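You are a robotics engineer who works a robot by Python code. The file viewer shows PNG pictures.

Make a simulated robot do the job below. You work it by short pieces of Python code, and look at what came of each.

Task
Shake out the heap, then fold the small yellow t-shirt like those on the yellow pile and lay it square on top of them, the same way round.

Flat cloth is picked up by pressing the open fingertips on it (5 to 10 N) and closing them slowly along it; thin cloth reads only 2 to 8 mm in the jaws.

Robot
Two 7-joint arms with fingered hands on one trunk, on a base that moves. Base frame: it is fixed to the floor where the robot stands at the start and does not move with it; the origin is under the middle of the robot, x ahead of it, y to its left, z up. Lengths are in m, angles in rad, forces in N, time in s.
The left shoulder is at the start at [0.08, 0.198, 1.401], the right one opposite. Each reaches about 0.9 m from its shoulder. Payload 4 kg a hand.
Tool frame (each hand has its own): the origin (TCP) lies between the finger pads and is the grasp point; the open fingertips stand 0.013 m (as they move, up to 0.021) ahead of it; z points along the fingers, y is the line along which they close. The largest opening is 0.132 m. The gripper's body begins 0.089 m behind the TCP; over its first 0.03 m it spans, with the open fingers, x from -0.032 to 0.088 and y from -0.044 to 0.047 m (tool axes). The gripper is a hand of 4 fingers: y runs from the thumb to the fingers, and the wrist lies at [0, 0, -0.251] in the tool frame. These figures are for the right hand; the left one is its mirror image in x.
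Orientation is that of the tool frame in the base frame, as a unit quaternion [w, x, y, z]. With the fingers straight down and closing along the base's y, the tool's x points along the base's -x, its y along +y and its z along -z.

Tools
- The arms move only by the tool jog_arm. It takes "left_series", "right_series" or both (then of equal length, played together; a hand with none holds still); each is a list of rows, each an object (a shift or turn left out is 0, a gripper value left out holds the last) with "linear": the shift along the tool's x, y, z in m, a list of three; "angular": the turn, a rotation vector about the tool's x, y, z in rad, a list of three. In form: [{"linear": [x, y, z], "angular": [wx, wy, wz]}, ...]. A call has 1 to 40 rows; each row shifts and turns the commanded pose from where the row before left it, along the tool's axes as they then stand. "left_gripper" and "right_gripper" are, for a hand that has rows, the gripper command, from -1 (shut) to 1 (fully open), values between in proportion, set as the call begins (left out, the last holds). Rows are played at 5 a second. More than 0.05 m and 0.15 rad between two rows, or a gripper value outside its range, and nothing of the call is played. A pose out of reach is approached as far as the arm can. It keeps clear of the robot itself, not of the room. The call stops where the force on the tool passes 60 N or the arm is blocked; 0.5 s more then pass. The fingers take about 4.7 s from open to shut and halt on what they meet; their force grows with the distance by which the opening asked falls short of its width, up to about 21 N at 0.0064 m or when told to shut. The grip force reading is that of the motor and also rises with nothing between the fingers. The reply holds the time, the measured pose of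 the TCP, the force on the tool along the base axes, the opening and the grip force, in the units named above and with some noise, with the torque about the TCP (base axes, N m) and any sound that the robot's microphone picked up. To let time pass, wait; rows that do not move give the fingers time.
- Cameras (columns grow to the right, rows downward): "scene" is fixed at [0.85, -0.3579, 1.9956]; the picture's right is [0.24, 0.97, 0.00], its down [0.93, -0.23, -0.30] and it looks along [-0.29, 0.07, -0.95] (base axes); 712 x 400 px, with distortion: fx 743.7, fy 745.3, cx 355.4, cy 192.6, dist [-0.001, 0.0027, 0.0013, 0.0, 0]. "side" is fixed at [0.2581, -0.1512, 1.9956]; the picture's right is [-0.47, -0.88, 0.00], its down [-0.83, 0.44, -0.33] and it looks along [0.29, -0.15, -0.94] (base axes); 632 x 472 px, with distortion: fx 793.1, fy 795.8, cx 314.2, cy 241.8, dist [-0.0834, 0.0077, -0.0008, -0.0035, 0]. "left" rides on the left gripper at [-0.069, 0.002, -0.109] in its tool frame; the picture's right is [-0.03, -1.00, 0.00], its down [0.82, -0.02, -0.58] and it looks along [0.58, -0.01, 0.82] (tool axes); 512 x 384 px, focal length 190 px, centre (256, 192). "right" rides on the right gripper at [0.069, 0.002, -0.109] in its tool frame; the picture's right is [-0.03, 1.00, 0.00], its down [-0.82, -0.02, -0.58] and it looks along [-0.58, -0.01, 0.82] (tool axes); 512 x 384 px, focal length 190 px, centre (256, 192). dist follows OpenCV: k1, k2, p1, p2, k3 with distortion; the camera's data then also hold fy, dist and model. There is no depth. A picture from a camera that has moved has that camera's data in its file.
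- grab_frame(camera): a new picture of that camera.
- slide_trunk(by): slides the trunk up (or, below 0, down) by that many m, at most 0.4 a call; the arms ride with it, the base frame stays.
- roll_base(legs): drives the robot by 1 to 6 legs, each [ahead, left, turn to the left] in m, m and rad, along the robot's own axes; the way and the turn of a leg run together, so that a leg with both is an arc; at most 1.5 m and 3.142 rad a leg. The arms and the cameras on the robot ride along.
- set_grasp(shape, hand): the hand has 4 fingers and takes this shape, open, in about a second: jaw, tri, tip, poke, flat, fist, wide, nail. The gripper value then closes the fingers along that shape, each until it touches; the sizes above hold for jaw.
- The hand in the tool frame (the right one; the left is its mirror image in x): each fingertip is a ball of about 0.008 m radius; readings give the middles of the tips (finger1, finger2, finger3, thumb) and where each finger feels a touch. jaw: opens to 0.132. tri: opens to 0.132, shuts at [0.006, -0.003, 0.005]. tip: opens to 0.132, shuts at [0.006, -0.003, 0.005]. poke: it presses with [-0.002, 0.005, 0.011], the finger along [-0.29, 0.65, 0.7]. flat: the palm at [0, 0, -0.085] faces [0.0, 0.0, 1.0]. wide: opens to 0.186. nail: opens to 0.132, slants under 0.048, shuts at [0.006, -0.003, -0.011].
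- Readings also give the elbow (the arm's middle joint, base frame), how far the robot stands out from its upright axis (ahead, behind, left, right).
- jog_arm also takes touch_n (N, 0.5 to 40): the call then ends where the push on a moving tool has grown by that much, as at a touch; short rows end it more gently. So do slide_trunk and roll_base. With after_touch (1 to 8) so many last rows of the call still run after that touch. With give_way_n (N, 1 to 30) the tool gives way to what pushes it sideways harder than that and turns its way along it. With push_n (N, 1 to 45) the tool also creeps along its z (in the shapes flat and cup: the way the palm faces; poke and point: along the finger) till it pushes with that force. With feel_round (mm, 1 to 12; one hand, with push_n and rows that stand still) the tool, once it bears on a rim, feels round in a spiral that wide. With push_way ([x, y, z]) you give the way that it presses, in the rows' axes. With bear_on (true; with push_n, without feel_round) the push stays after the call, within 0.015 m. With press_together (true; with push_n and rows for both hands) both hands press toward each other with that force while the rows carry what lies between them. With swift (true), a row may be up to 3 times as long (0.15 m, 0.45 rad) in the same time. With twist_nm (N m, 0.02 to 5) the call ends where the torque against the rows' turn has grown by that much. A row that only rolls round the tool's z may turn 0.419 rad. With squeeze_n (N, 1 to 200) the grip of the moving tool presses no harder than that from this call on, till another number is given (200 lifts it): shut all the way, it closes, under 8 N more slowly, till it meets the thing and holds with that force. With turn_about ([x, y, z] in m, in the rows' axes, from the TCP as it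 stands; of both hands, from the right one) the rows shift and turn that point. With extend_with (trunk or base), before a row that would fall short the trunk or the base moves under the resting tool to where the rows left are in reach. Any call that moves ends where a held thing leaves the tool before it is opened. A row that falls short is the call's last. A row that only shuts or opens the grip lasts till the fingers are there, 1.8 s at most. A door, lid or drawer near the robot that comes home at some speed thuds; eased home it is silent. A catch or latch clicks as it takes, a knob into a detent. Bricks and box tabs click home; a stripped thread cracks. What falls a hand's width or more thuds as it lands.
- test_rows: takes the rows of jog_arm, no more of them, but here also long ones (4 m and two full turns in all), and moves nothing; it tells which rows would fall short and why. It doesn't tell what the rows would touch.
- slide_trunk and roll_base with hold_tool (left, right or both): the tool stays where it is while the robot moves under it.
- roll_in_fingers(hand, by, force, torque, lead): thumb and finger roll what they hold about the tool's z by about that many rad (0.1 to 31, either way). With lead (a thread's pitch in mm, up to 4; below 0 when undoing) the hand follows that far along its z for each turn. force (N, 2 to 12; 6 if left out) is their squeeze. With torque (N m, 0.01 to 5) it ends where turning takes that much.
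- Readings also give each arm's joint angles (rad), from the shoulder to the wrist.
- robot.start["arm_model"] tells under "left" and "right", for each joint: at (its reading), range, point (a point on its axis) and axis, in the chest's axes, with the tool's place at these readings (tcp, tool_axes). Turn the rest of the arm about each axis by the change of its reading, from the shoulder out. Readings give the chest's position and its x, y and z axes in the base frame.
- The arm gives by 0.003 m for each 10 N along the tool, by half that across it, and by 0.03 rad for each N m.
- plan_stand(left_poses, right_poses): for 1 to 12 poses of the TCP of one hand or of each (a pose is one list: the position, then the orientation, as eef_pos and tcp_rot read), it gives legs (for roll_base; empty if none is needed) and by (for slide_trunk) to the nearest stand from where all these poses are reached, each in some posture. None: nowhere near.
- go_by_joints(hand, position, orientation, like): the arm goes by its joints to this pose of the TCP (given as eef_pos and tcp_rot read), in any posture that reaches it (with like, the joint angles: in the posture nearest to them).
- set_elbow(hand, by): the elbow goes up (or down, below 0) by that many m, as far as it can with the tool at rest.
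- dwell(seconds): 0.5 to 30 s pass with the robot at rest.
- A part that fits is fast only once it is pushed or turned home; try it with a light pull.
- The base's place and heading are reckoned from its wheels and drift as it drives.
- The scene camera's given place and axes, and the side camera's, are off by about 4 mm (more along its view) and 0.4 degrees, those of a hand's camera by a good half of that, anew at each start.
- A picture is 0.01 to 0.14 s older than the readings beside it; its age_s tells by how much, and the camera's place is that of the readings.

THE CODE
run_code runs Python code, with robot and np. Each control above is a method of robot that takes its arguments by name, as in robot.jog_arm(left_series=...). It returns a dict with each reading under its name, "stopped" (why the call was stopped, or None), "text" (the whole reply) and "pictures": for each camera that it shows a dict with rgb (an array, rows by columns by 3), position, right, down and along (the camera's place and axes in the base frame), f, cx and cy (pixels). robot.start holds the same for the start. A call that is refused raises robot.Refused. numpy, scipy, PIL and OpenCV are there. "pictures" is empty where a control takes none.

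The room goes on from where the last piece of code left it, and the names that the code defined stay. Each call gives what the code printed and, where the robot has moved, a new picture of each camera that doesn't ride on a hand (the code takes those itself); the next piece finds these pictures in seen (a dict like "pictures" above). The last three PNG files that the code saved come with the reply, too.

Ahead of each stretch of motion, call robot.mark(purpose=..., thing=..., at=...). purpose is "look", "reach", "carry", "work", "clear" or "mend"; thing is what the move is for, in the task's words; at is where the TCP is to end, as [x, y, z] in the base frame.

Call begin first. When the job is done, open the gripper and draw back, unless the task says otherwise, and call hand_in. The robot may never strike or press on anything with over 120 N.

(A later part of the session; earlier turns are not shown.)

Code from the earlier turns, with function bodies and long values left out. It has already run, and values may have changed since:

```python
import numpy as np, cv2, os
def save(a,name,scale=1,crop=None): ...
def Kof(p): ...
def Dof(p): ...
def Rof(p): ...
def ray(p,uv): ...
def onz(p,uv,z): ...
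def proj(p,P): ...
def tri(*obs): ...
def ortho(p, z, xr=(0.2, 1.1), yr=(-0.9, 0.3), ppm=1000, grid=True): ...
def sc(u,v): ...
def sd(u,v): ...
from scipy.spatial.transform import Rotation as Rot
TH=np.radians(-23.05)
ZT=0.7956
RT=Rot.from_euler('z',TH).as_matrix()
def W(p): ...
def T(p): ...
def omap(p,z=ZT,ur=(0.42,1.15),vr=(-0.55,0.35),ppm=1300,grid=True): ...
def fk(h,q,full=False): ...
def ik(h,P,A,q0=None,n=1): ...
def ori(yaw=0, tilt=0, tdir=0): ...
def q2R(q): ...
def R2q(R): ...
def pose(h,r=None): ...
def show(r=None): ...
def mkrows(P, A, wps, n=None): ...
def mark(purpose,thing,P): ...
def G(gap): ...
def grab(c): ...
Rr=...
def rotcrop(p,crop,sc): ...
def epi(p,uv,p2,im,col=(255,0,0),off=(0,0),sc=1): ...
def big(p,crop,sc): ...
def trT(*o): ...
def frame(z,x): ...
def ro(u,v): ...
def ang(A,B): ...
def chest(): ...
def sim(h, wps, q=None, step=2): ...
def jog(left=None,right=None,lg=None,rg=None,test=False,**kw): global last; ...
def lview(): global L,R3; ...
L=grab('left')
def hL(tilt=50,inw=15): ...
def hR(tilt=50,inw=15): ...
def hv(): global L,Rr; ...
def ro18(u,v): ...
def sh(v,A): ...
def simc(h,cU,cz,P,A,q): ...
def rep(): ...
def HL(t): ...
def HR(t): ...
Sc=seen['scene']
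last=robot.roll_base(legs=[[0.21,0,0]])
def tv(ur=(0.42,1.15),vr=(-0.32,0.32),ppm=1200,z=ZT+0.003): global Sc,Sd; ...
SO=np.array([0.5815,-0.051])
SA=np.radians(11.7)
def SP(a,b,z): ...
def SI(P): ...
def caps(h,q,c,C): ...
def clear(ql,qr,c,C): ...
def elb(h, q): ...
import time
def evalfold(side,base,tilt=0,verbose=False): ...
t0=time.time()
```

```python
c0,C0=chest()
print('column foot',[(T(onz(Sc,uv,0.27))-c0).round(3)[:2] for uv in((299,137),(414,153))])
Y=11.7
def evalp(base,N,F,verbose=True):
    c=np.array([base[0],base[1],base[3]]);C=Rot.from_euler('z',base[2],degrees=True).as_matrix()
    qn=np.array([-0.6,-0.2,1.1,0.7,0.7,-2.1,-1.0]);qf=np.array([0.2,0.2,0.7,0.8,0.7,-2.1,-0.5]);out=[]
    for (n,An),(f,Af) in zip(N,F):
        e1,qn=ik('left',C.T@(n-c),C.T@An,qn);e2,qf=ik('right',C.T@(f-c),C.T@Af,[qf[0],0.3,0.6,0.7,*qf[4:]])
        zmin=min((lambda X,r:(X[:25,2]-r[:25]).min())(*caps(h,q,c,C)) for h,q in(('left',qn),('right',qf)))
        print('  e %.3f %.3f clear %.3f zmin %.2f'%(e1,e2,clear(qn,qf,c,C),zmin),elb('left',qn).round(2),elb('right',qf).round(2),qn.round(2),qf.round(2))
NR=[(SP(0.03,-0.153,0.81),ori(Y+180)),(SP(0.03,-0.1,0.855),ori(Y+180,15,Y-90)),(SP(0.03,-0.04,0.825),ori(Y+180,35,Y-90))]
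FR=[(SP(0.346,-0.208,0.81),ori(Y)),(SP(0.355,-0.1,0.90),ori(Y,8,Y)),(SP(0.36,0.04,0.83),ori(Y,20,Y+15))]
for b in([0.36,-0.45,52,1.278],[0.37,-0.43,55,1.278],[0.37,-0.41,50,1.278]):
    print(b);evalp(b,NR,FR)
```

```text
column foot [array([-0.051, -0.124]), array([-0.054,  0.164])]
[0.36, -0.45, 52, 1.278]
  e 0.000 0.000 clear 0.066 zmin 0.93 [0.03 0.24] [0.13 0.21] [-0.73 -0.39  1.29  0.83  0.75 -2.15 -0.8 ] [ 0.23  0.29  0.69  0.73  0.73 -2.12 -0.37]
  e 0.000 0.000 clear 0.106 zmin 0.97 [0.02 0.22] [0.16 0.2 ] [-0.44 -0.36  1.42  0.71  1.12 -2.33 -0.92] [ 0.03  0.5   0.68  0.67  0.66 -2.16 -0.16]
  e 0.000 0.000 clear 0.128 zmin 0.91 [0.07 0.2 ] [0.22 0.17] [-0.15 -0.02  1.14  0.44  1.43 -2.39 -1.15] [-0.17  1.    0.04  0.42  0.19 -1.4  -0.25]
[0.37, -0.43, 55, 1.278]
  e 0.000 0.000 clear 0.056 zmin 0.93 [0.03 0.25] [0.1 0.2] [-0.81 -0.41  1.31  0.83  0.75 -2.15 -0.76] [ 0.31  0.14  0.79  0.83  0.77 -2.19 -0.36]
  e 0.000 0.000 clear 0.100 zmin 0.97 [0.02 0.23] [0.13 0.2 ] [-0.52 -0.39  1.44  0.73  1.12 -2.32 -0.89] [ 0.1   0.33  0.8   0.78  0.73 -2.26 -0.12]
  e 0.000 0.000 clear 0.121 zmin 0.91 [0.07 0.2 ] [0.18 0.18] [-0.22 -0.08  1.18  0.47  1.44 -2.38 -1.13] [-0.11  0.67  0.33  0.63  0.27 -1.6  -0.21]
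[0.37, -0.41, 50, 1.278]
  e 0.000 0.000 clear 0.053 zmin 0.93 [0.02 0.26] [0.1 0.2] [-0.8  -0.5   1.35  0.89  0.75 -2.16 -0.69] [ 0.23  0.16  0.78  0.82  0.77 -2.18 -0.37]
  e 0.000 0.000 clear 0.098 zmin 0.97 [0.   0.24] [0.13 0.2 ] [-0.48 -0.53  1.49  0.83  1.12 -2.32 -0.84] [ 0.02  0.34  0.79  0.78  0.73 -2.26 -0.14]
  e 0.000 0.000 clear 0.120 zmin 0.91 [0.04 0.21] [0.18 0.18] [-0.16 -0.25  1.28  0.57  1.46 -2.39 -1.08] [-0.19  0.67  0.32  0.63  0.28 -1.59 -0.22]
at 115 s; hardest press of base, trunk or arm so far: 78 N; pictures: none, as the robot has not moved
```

```python
def goto(U,V,hd,**kw):
    global last
    x,y,th=last['robot x, y, heading'];d=W([U,V,0])[:2]-[x,y];dth=np.radians(hd)+TH-th
    d=np.array([[np.cos(th),np.sin(th)],[-np.sin(th),np.cos(th)]])@d
    if abs(dth)>1e-3:
        d=np.linalg.solve(np.array([[np.sin(dth),-(1-np.cos(dth))],[1-np.cos(dth),np.sin(dth)]])/dth,d)
    print('leg',d,dth)
    last=robot.roll_base(legs=[[float(d[0]),float(d[1]),float(dth)]],**kw);rep()
    x,y,th=last['robot x, y, heading'];print('at',T([x,y,0]).round(3),np.degrees(th-TH).round(1))
mark('reach','small yellow t-shirt',FR[0][0])
goto(0.362,-0.44,53);hv();tv(vr=(-0.5,0.32),ppm=1000)
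```

```text
leg [-0.11010446 -0.31560304] 0.9147261109723016
t 118.1 stopped None chest [ 0.362 -0.439  1.278]
left [0.5282 0.2686 0.9599] z [ 0.15  0.1  -0.98] y [-0.59 -0.79 -0.17] F [-0.4 -0.7 -0.8] gap 0.0455 gf 0.1 q [ 0.22  0.55  0.71  0.74  0.95 -2.33 -2.46]
right [0.8394 0.0324 0.9588] z [ 0.08  0.19 -0.98] y [-0.64 -0.74 -0.2 ] F [2.7 1.4 0.7] gap 0.0453 gf 0.1 q [-0.18  0.5   0.73  0.78  0.83 -2.25 -2.1 ]
at [ 0.362 -0.442  0.   ] 51.8
at 118 s; hardest press of base, trunk or arm so far: 78 N; pictures: scene, side, c.png, a.png
```

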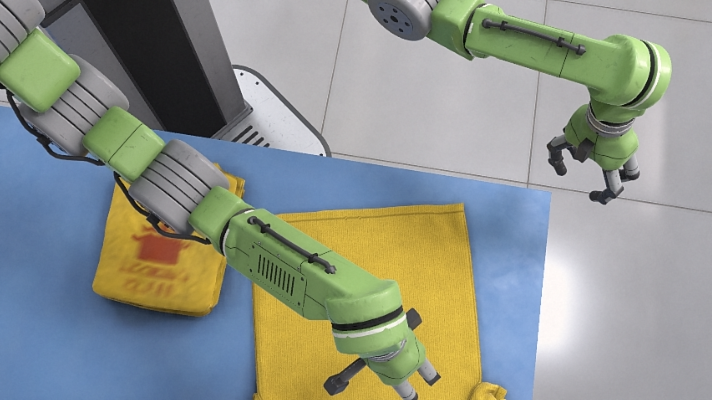

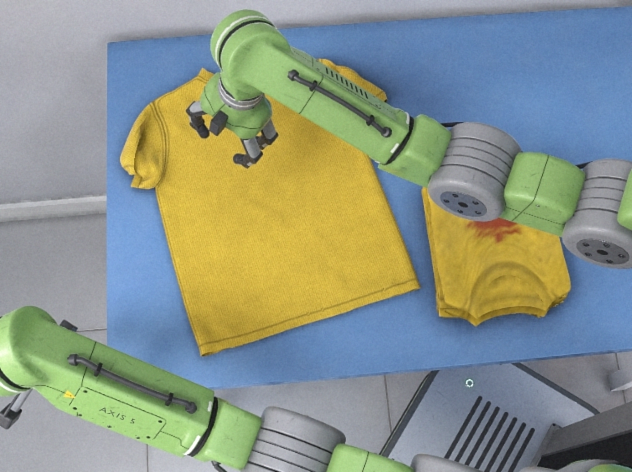

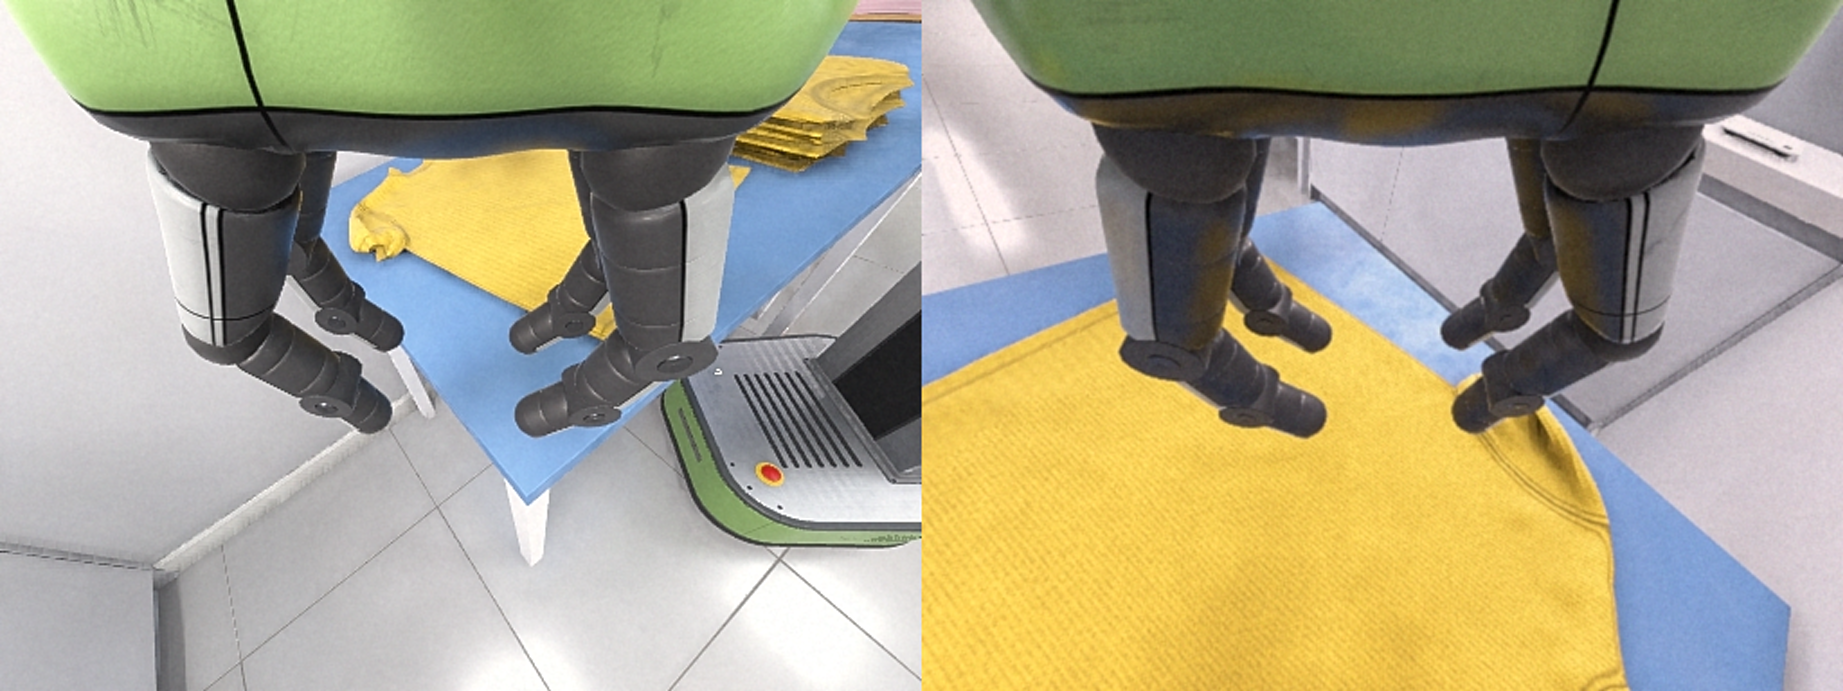

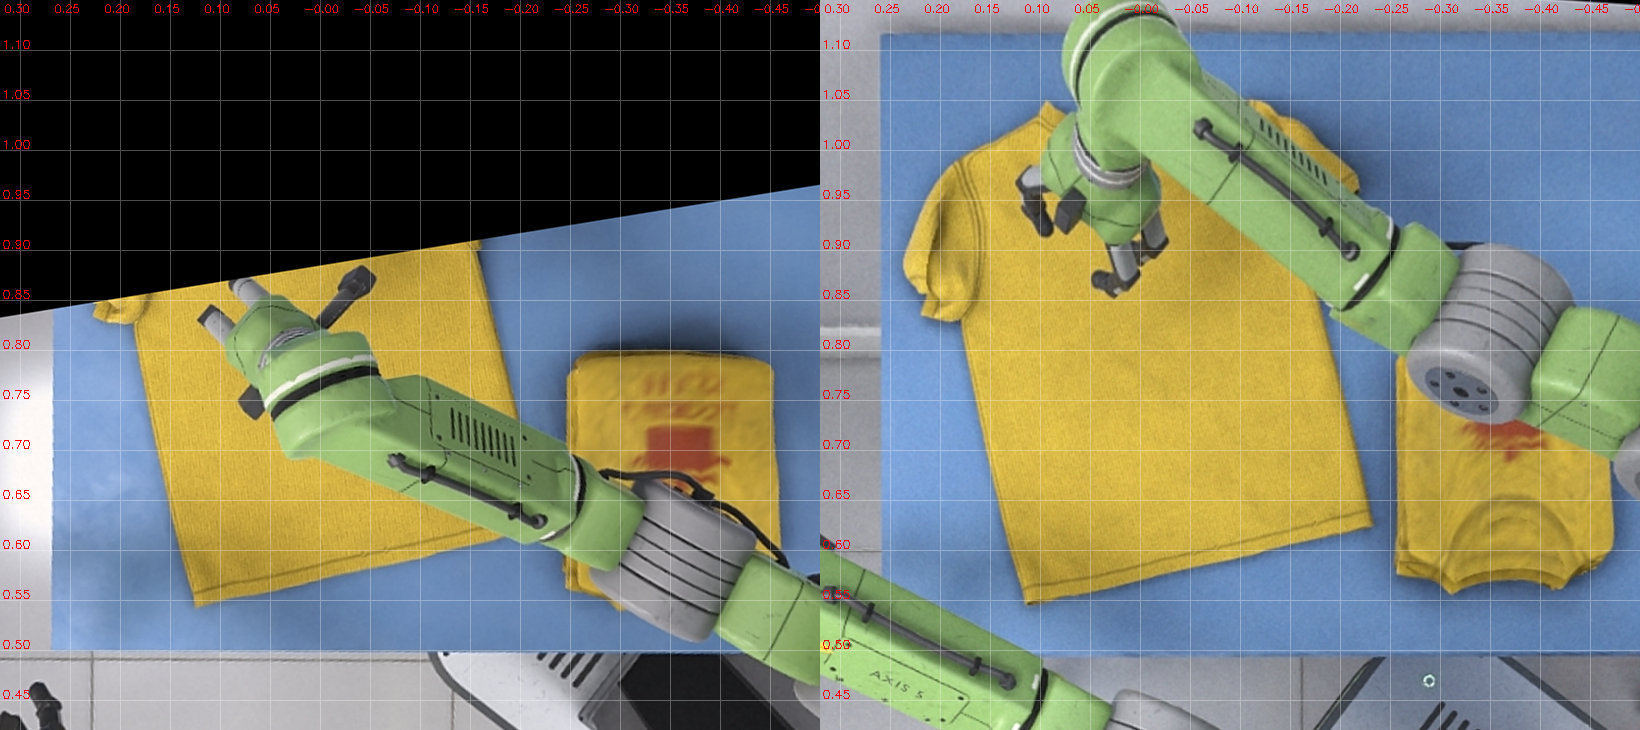

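```python
def fingermap(p,h,x,ppm=5000):
    P,A=pose(h);ys=np.arange(-0.1,0.1,1/ppm);zs=np.arange(-0.11,0.03,1/ppm);Yg,Zg=np.meshgrid(ys,zs)
    pts=(P+np.stack([np.full(Yg.size,x),Yg.ravel(),Zg.ravel()],1)@A.T)@RT.T
    uv=proj(p,pts).reshape(*Yg.shape,2).astype(np.float32);im=cv2.remap(p['rgb'],uv[...,0],uv[...,1],cv2.INTER_CUBIC)
    for y in np.arange(-0.1,0.1,0.01):
        cc=int(round((y+0.1)*ppm));cv2.line(im,(cc,0),(cc,im.shape[0]),(255,255,255),1);cv2.putText(im,'%d'%round(y*1000),(cc,12),0,0.4,(255,0,0),1)
    for z in np.arange(-0.11,0.03,0.01):
        r=int(round((z+0.11)*ppm));cv2.line(im,(0,r),(im.shape[1],r),(255,255,255),1);cv2.putText(im,'%d'%round(z*1000),(0,r),0,0.4,(255,0,0),1)
    return im
save(fingermap(L,'left',-0.018),'a.png')
print('table corner by left cam',T(onz(L,ro18(526,497),ZT)))
save(omap(L,ZT+0.003,(0.45,1.1),(-0.5,0.3),1200),'b.png')
```

```text
table corner by left cam [0.51014789 0.2560663  0.7956    ]
at 118 s; hardest press of base, trunk or arm so far: 78 N; pictures: a.png, b.png
```

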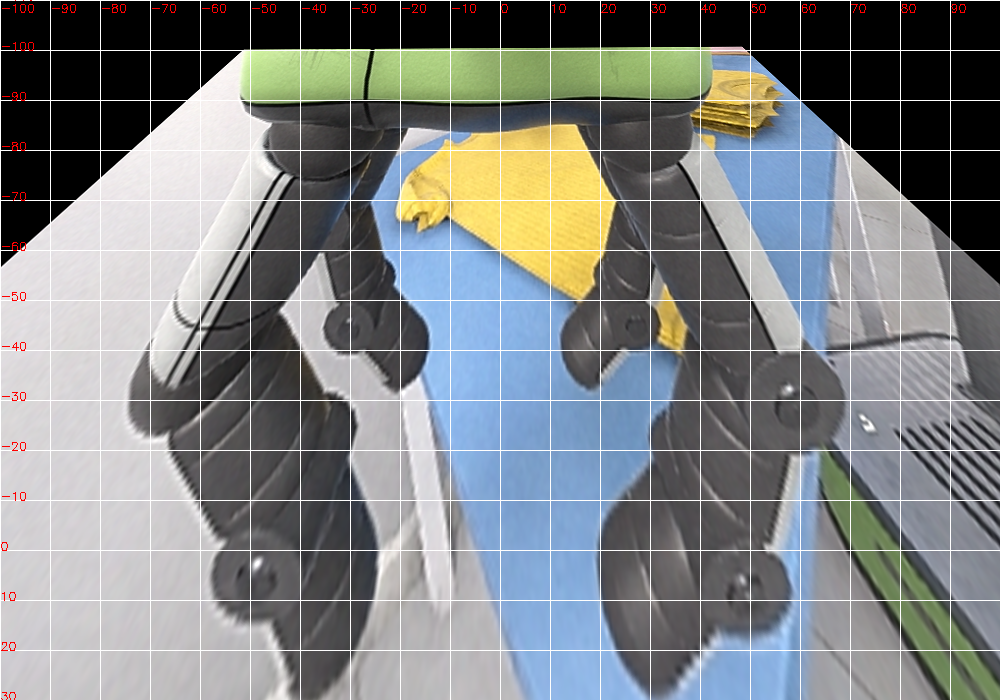

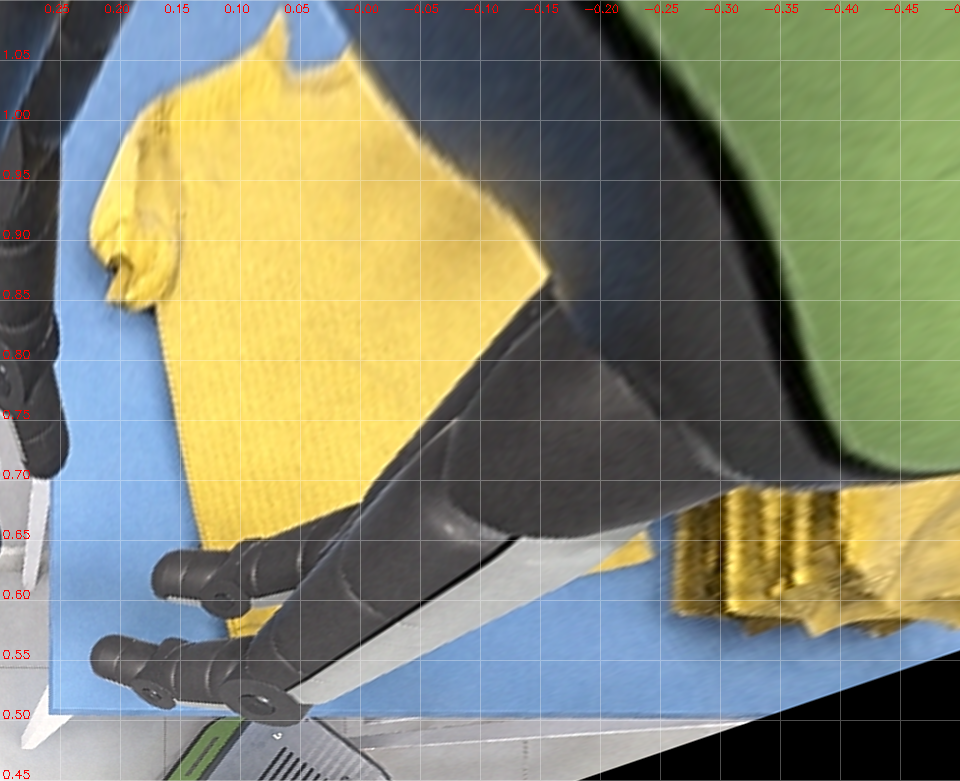

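```python
def sim2(lw,rw,step=2):
    c,C=chest();st={h:[*pose(h),np.array(last[h+'_joint angles'])] for h in('left','right')}
    for wl,wr in zip(lw,rw):
        k=wl[2];assert k==wr[2];n=max(1,k//step);cm=9;em={'left':0,'right':0};zm=9
        for i in range(1,n+1):
            for h,(Q,B,_) in(('left',wl),('right',wr)):
                P,A,q=st[h];B=A if B is None else B;rv=Rot.from_matrix(A.T@B).as_rotvec()
                e,q=ik(h,C.T@(P+(np.array(Q)-P)*i/n-c),C.T@A@Rot.from_rotvec(rv*i/n).as_matrix(),q);st[h][2]=q;em[h]=max(em[h],e)
                X,r=caps(h,q,c,C);zm=min(zm,(X[:25,2]-r[:25]).min())
            cm=min(cm,clear(st['left'][2],st['right'][2],c,C))
        s_='clear %.3f zmin %.2f'%(cm,zm)
        for h,(Q,B,_) in(('left',wl),('right',wr)):
            P,A,q=st[h];B=A if B is None else B
            s_+=' | %s e%.3f %s el%s r%.2f m%.3f'%(h[0],em[h],q.round(2),elb(h,q).round(2),ang(A,B)/k,np.linalg.norm(np.array(Q)-P)/k);st[h][0]=np.array(Q,float);st[h][1]=B
        print(s_)
D=np.array([0.012,-0.003,0])
lw=[(SP(0.02,-0.03,0.93)+D,ori(175,4,50),12),(SP(0.04,-0.135,0.875)+D,ori(Y+180),6)]
rw=[(SP(0.35,-0.17,0.93)+D,ori(50,4,50),12),(SP(0.346,-0.205,0.88)+D,ori(Y),6)]
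sim2(lw,rw)
r=jog(left=lw,right=rw,test=True)
```

```text
clear 0.159 zmin 1.00 | l e0.000 [-0.48 -0.42  1.54  0.89  0.98 -2.54 -1.09] el[0.02 0.23] r0.05 m0.030 | r e0.000 [ 0.2   0.28  1.05  0.58  0.88 -2.33 -0.87] el[0.12 0.21] r0.13 m0.019
clear 0.071 zmin 1.00 | l e0.000 [-0.72 -0.34  1.44  0.74  0.87 -2.35 -0.68] el[0.04 0.24] r0.05 m0.020 | r e0.000 [ 0.25  0.23  1.07  0.48  0.79 -2.22 -0.33] el[0.12 0.21] r0.11 m0.010
every row is in reach
at 118 s; hardest press of base, trunk or arm so far: 78 N; pictures: scene, side
```

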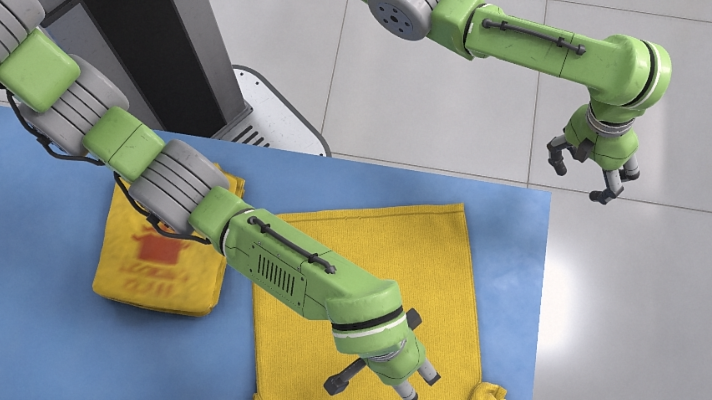

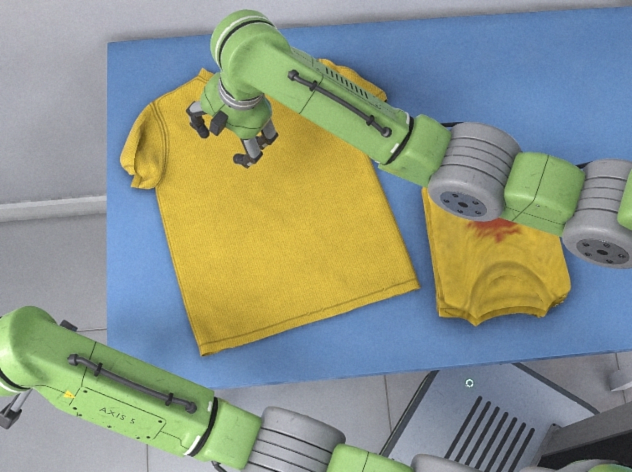

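```python
mark('reach','small yellow t-shirt',lw[-1][0])
jog(left=lw,right=rw,lg=G(0.034),rg=G(0.038));hv()
def hs(ims):
    n=min(i.shape[0] for i in ims);return np.hstack([i[:n] for i in ims])
save(hs([omap(L,ZT+0.003,(0.55,0.80),(-0.33,-0.08),3200),omap(Rr,ZT+0.006,(0.86,1.11),(-0.30,-0.05),3200)]),'a.png')
```

```text
t 122.9 stopped None chest [ 0.363 -0.441  1.278]
left [ 0.6611 -0.1793  0.8758] z [-0.  0. -1.] y [ 0.2  -0.98 -0.  ] F [-1.  -0.4  0.3] gap 0.0338 gf 0.1 q [-0.72 -0.34  1.45  0.75  0.88 -2.36 -0.68]
right [ 0.9733 -0.1841  0.8795] z [-0. -0. -1.] y [-0.2   0.98 -0.  ] F [ 0.5 -0.4  1. ] gap 0.0382 gf 0.1 q [ 0.25  0.22  1.1   0.45  0.78 -2.21 -0.33]
at 123 s; hardest press of base, trunk or arm so far: 78 N; pictures: scene, side, c.png, a.png
```

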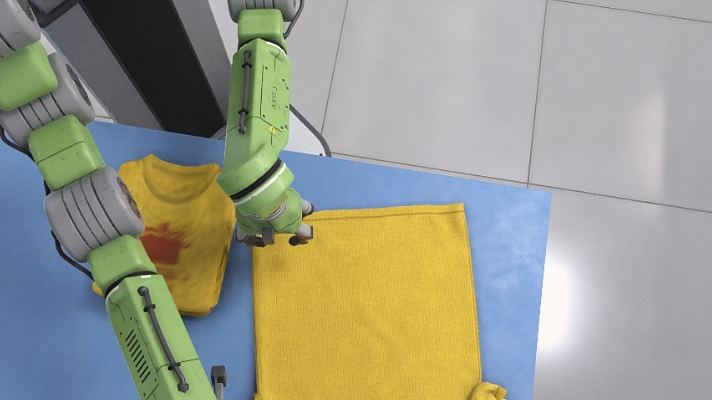

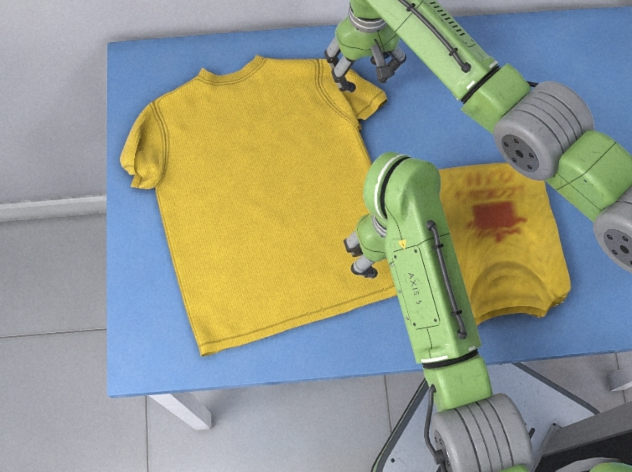

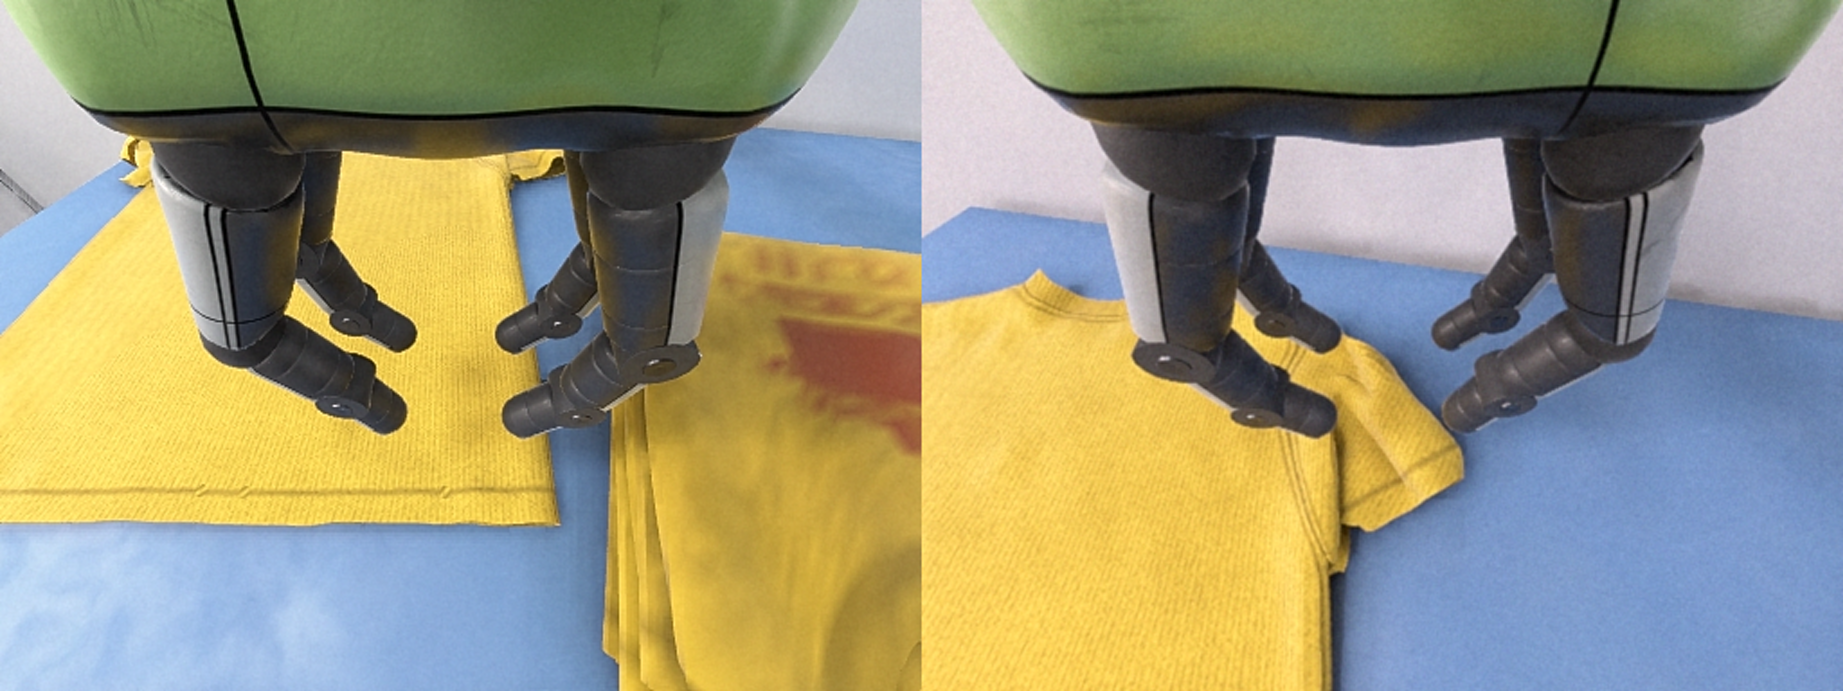

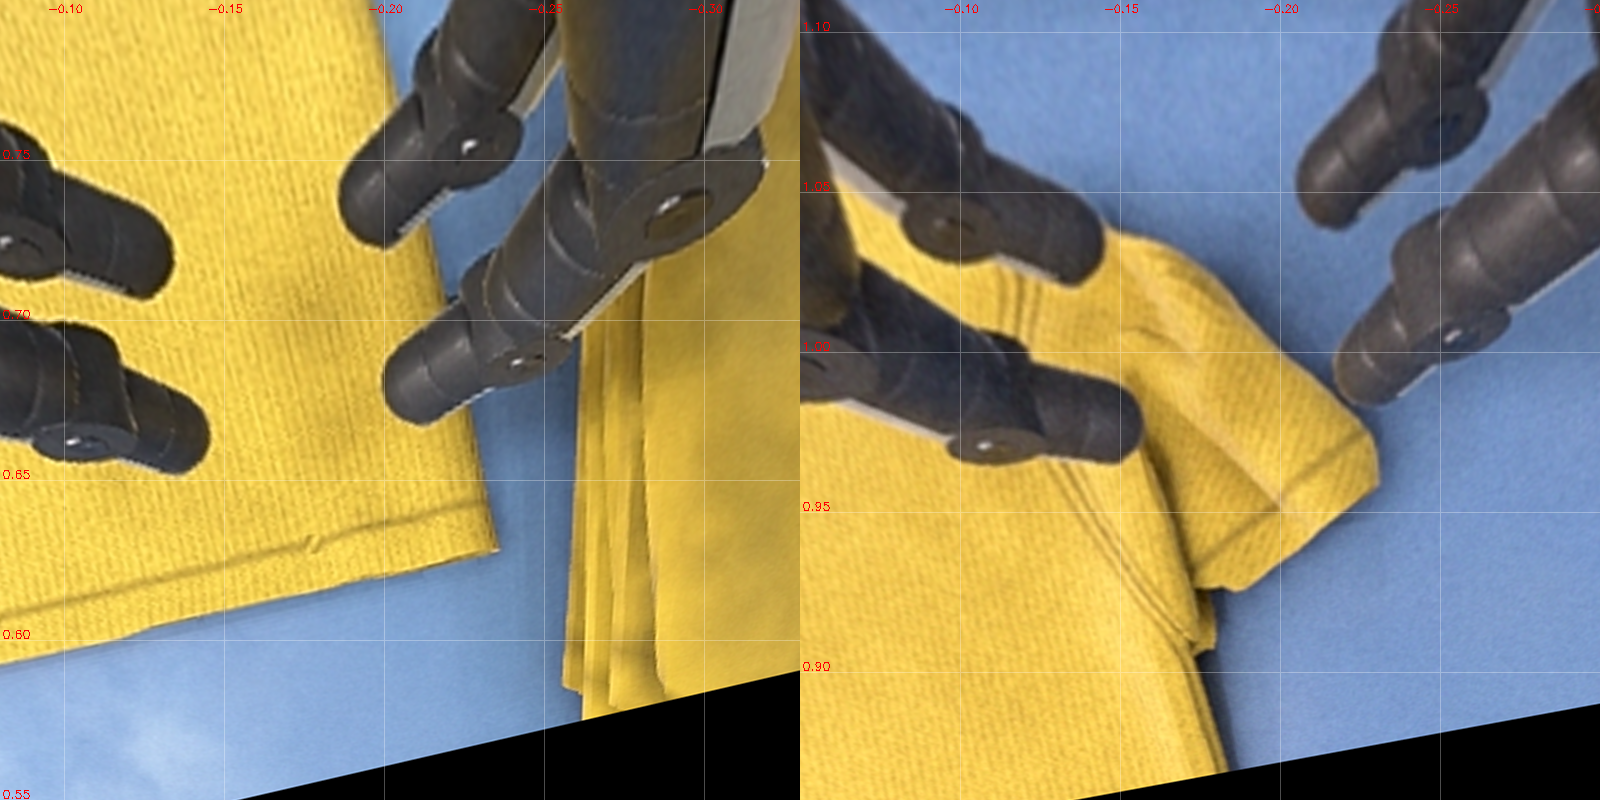

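```python
SO=np.array([0.5815+0.004,-0.051-0.007]);SA=np.radians(11.0)
print(SI([0.628,-0.235]),SI([0.905,-0.173]),SI([0.958,-0.231]))
pl=np.array([0.6626,-0.1954,0.816]);pr=np.array([0.968,-0.203,0.818])
lw=[(pl+[0,0.003,0.03],None,2),(pl,None,3)];rw=[(pr+[0,0,0.03],None,2),(pr,None,3)]
sim2(lw,rw)
jog(left=lw,right=rw)
def still(h,n): return [(pose(h)[0],None,n)]
jog(left=still('left',5),right=still('right',5),push_n=7,bear_on=True);print(last['text']);hv()
```

```text
[ 0.00794596 -0.18185739] [ 0.29168685 -0.1738506 ] [ 0.33264617 -0.24089785]
clear 0.066 zmin 0.97 | l e0.000 [-0.75 -0.33  1.36  0.77  0.81 -2.26 -0.71] el[0.04 0.24] r0.00 m0.016 | r e0.000 [ 0.27  0.14  1.07  0.51  0.75 -2.15 -0.4 ] el[0.1 0.2] r0.00 m0.019
clear 0.063 zmin 0.94 | l e0.000 [-0.76 -0.31  1.27  0.78  0.75 -2.17 -0.76] el[0.04 0.23] r0.00 m0.010 | r e0.000 [ 0.27  0.16  0.99  0.52  0.69 -2.06 -0.45] el[0.1 0.2] r0.00 m0.010
t 124.4 stopped None chest [ 0.363 -0.441  1.274]
left [ 0.6628 -0.1951  0.8163] z [-0. -0. -1.] y [ 0.2  -0.98  0.  ] F [0.3 1.2 3.1] gap 0.0338 gf 0.0 q [-0.76 -0.33  1.3   0.77  0.76 -2.17 -0.76]
right [ 0.9679 -0.2028  0.818 ] z [-0. -0. -1.] y [-0.2   0.98 -0.  ] F [ 0.1 -2.   0.8] gap 0.0382 gf 0.0 q [ 0.27  0.14  1.03  0.51  0.7  -2.06 -0.45]
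  ! left_touch: [[-0.0202, 0.0575, -0.038], -, -, -]
t 126.0 stopped None chest [ 0.362 -0.442  1.274]
left [ 0.6627 -0.195   0.8156] z [ 0.  0. -1.] y [ 0.2  -0.98 -0.  ] F [1.2 0.6 6.4] gap 0.0345 gf 0.2 q [-0.76 -0.33  1.3   0.77  0.75 -2.16 -0.77]
right [ 0.9675 -0.2034  0.8153] z [-0.    0.01 -1.  ] y [-0.21  0.98  0.01] F [-0.1 -0.9  6.4] gap 0.0391 gf 0.0 q [ 0.27  0.14  1.02  0.51  0.69 -2.05 -0.46]
  ! left_touch: [[-0.0203, 0.0581, -0.039], -, -, -]
time: 126.0
left_eef_pos: [0.5334, -0.4389, 0.8156]
left_tcp_rot: [0.0, 0.995, -0.1, 0.002]
left_force: [1.3, 0.1, 6.4]
left_mean force: [0.65, 0.5, 5.81]
left_still pressing with: 7
left_torque: [0.11, 0.08, 0.22]
left_finger_gap: 0.0345
left_finger_force: 0.2
left_shape: jaw
left_fingertips: [[-0.018, 0.0253, 0.0045], [0.0175, 0.0246, 0.0047], [0.0177, -0.0247, 0.0054], [-0.0186, -0.0242, 0.005]]
left_touch: [[-0.0203, 0.0581, -0.039], -, -, -]
left_joint angles: [-0.757, -0.328, 1.299, 0.773, 0.754, -2.164, -0.766]
left_elbow: [0.234, -0.363, 1.05]
right_eef_pos: [0.8106, -0.566, 0.8153]
right_tcp_rot: [0.0, 0.097, 0.995, 0.003]
right_force: [-0.4, -0.8, 6.4]
right_mean force: [0.09, -1.02, 4.98]
right_still pressing with: 7
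right_torque: [0.21, -0.2, -0.14]
right_finger_gap: 0.0391
right_finger_force: 0.0
right_shape: jaw
right_fingertips: [[0.0178, 0.0278, 0.0049], [-0.0183, 0.0276, 0.005], [-0.0182, -0.0263, 0.0057], [0.0187, -0.027, 0.0045]]
right_joint angles: [0.274, 0.136, 1.021, 0.51, 0.693, -2.049, -0.456]
right_elbow: [0.51, -0.638, 1.074]
left joints allow a turn about the tool's z of: [2.443, -3.84]
right joints allow a turn about the tool's z of: [3.491, -2.618]
trunk travel left (down, up): [-0.688, 0.152]
robot x, y, heading: [0.1603, -0.5485, 0.501]
stands out: [0.62, 0.28, 0.32, 0.4]
chest position: [0.16, -0.548, 1.2743]
chest axes: [[0.8747, 0.4846, -0.0012], [-0.4846, 0.8747, 0.0006], [0.0013, 0.0001, 1.0]]
hardest press of base, trunk or arm so far: 78 N
stops so far: 1
at 126 s; hardest press of base, trunk or arm so far: 78 N; pictures: scene, side, c.png
```

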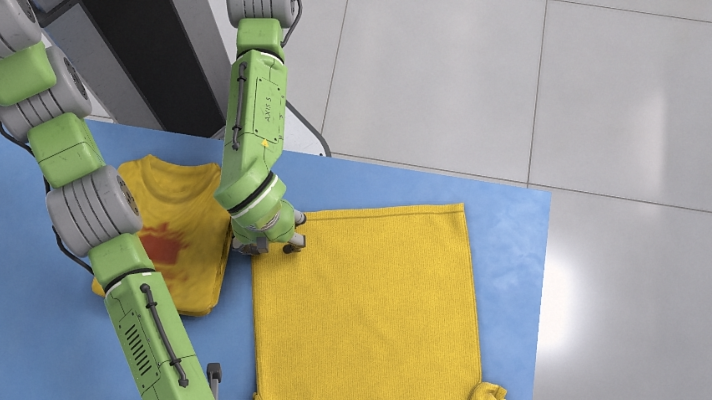

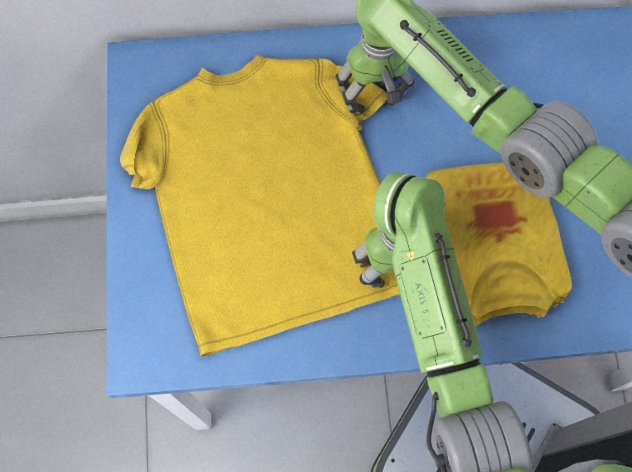

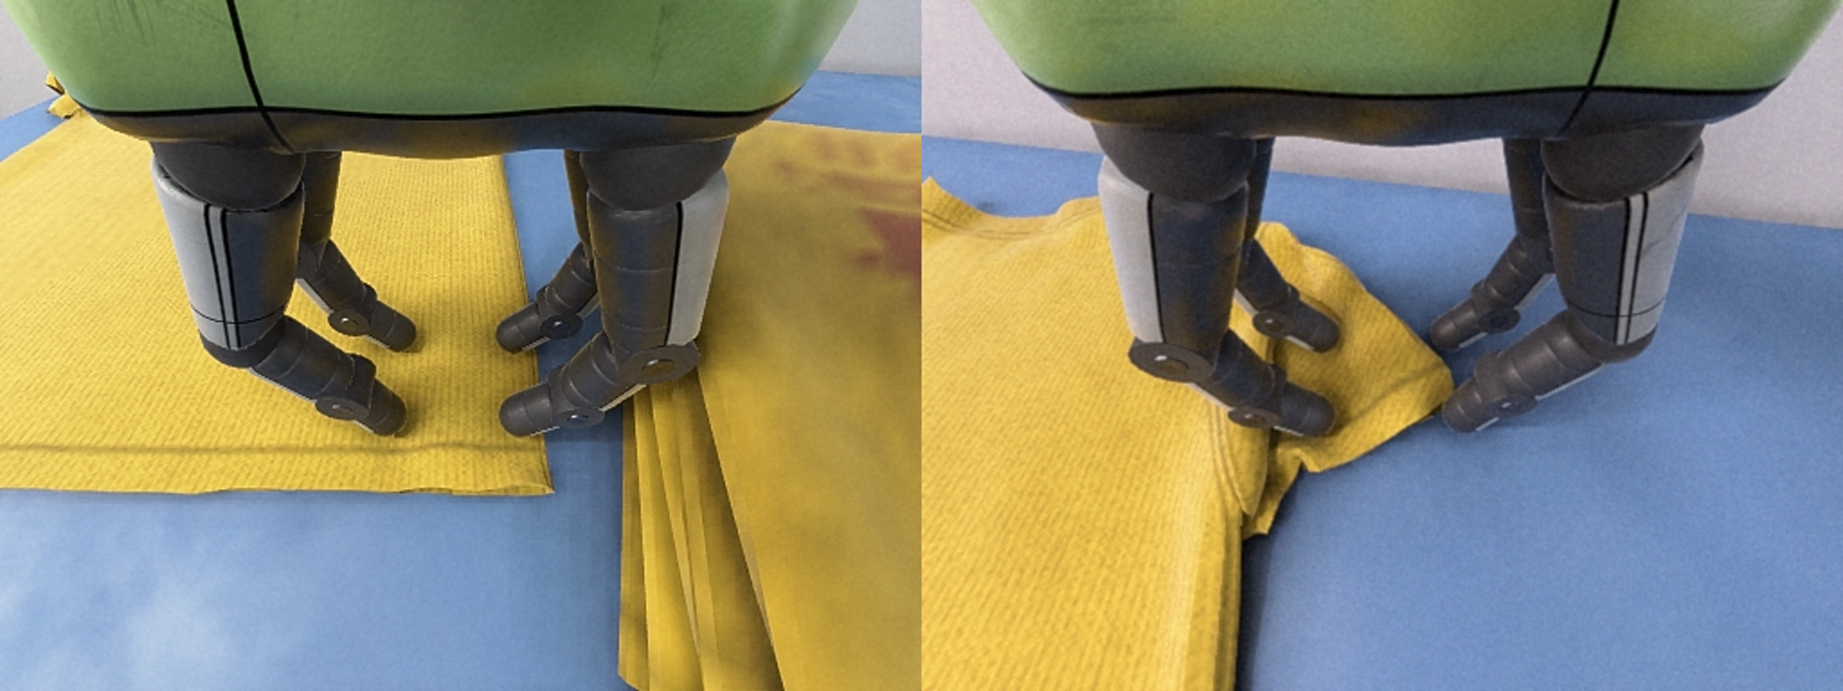

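```python
bv=np.array([-np.sin(SA),np.cos(SA),0]);av=np.array([np.cos(SA),np.sin(SA),0])
P,_=pose('left')
jog(left=[(P+0.004*bv,None,2),(P+0.004*bv,None,4)],right=still('right',6),push_n=7,bear_on=True)
if 'left_touch' not in last['text'] or True:
    print([l for l in last['text'].split('\n') if 'touch' in l or 'mean' in l])
hv()
```

```text
t 127.5 stopped None chest [ 0.361 -0.442  1.274]
left [ 0.6625 -0.1917  0.8159] z [ 0. -0. -1.] y [ 0.2  -0.98  0.  ] F [-0.  -2.   7.9] gap 0.0347 gf 0.0 q [-0.75 -0.33  1.3   0.77  0.76 -2.16 -0.78]
right [ 0.9675 -0.2032  0.8155] z [-0.    0.01 -1.  ] y [-0.21  0.98  0.01] F [-0.2 -1.3  7.8] gap 0.0384 gf 0.0 q [ 0.27  0.14  1.02  0.51  0.69 -2.05 -0.46]
['left_mean force: [-0.48, -1.43, 6.92]', 'right_mean force: [-0.74, -0.92, 7.19]']
at 128 s; hardest press of base, trunk or arm so far: 78 N; pictures: scene, side, c.png
```

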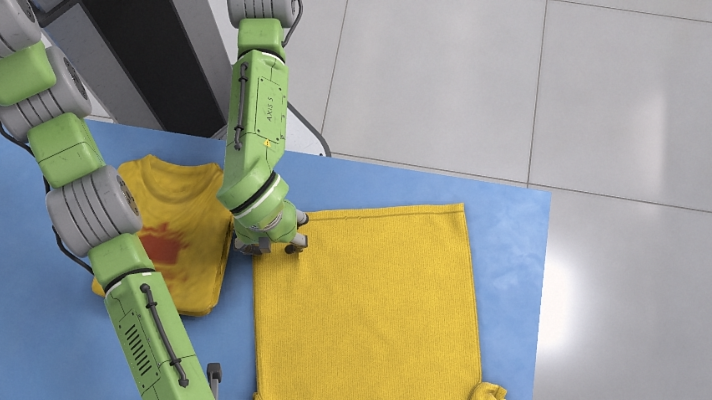

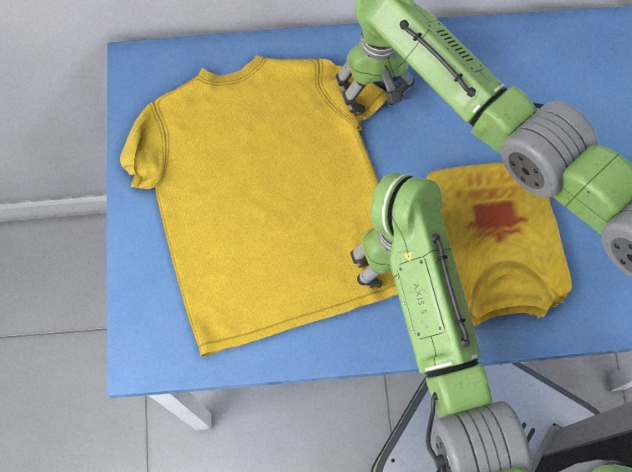

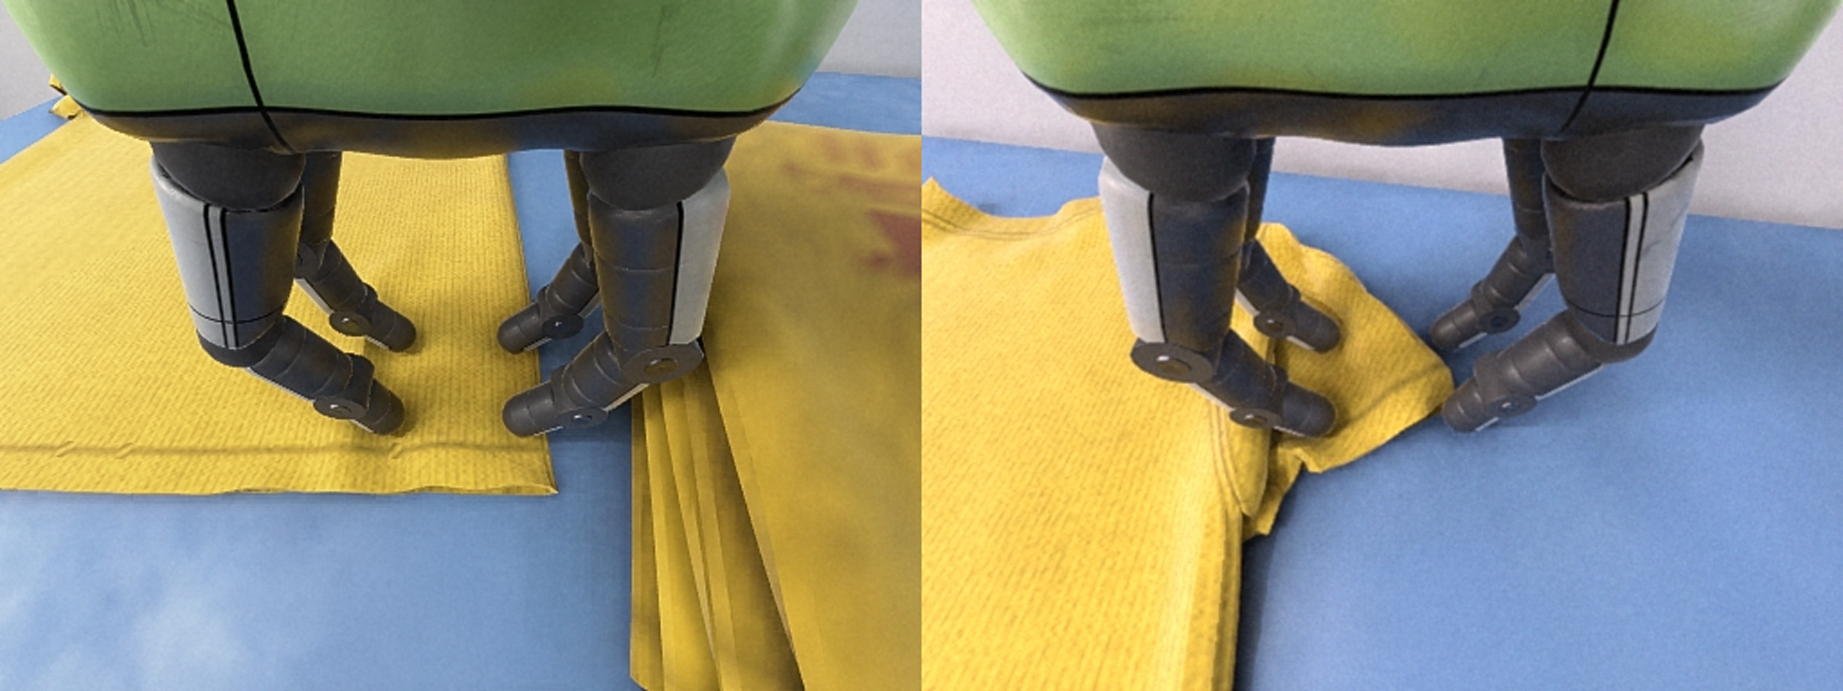

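```python
P,_=pose('left')
jog(left=[(P+0.013*bv,None,7),(P+0.013*bv,None,6)],right=still('right',13),lg=-1,rg=-1,push_n=7)
print(last['left_fingertips'],last['right_fingertips']);hv()
```

```text
t 130.3 stopped None chest [ 0.362 -0.442  1.274]
left [ 0.6594 -0.1782  0.8167] z [ 0.01  0.   -1.  ] y [ 0.2  -0.98 -0.  ] F [-0.3 -0.5  6.9] gap 0.0 gf 20.9 q [-0.72 -0.33  1.3   0.78  0.76 -2.17 -0.8 ]
right [ 0.9676 -0.2029  0.8161] z [ 0.  0. -1.] y [-0.21  0.98  0.  ] F [ 0.6 -0.7  5.6] gap 0.0 gf 21.4 q [ 0.27  0.14  1.02  0.51  0.69 -2.05 -0.45]
[[-0.0176, 0.0113, 0.0067], [0.0184, 0.0106, 0.0064], [0.0176, -0.0046, 0.0057], [-0.0202, -0.0069, 0.0058]] [[0.0181, 0.0087, 0.0048], [-0.0184, 0.0086, 0.0058], [-0.0173, -0.0067, 0.007], [0.0176, -0.0059, 0.0055]]
at 130 s; hardest press of base, trunk or arm so far: 78 N; pictures: scene, side, c.png
```

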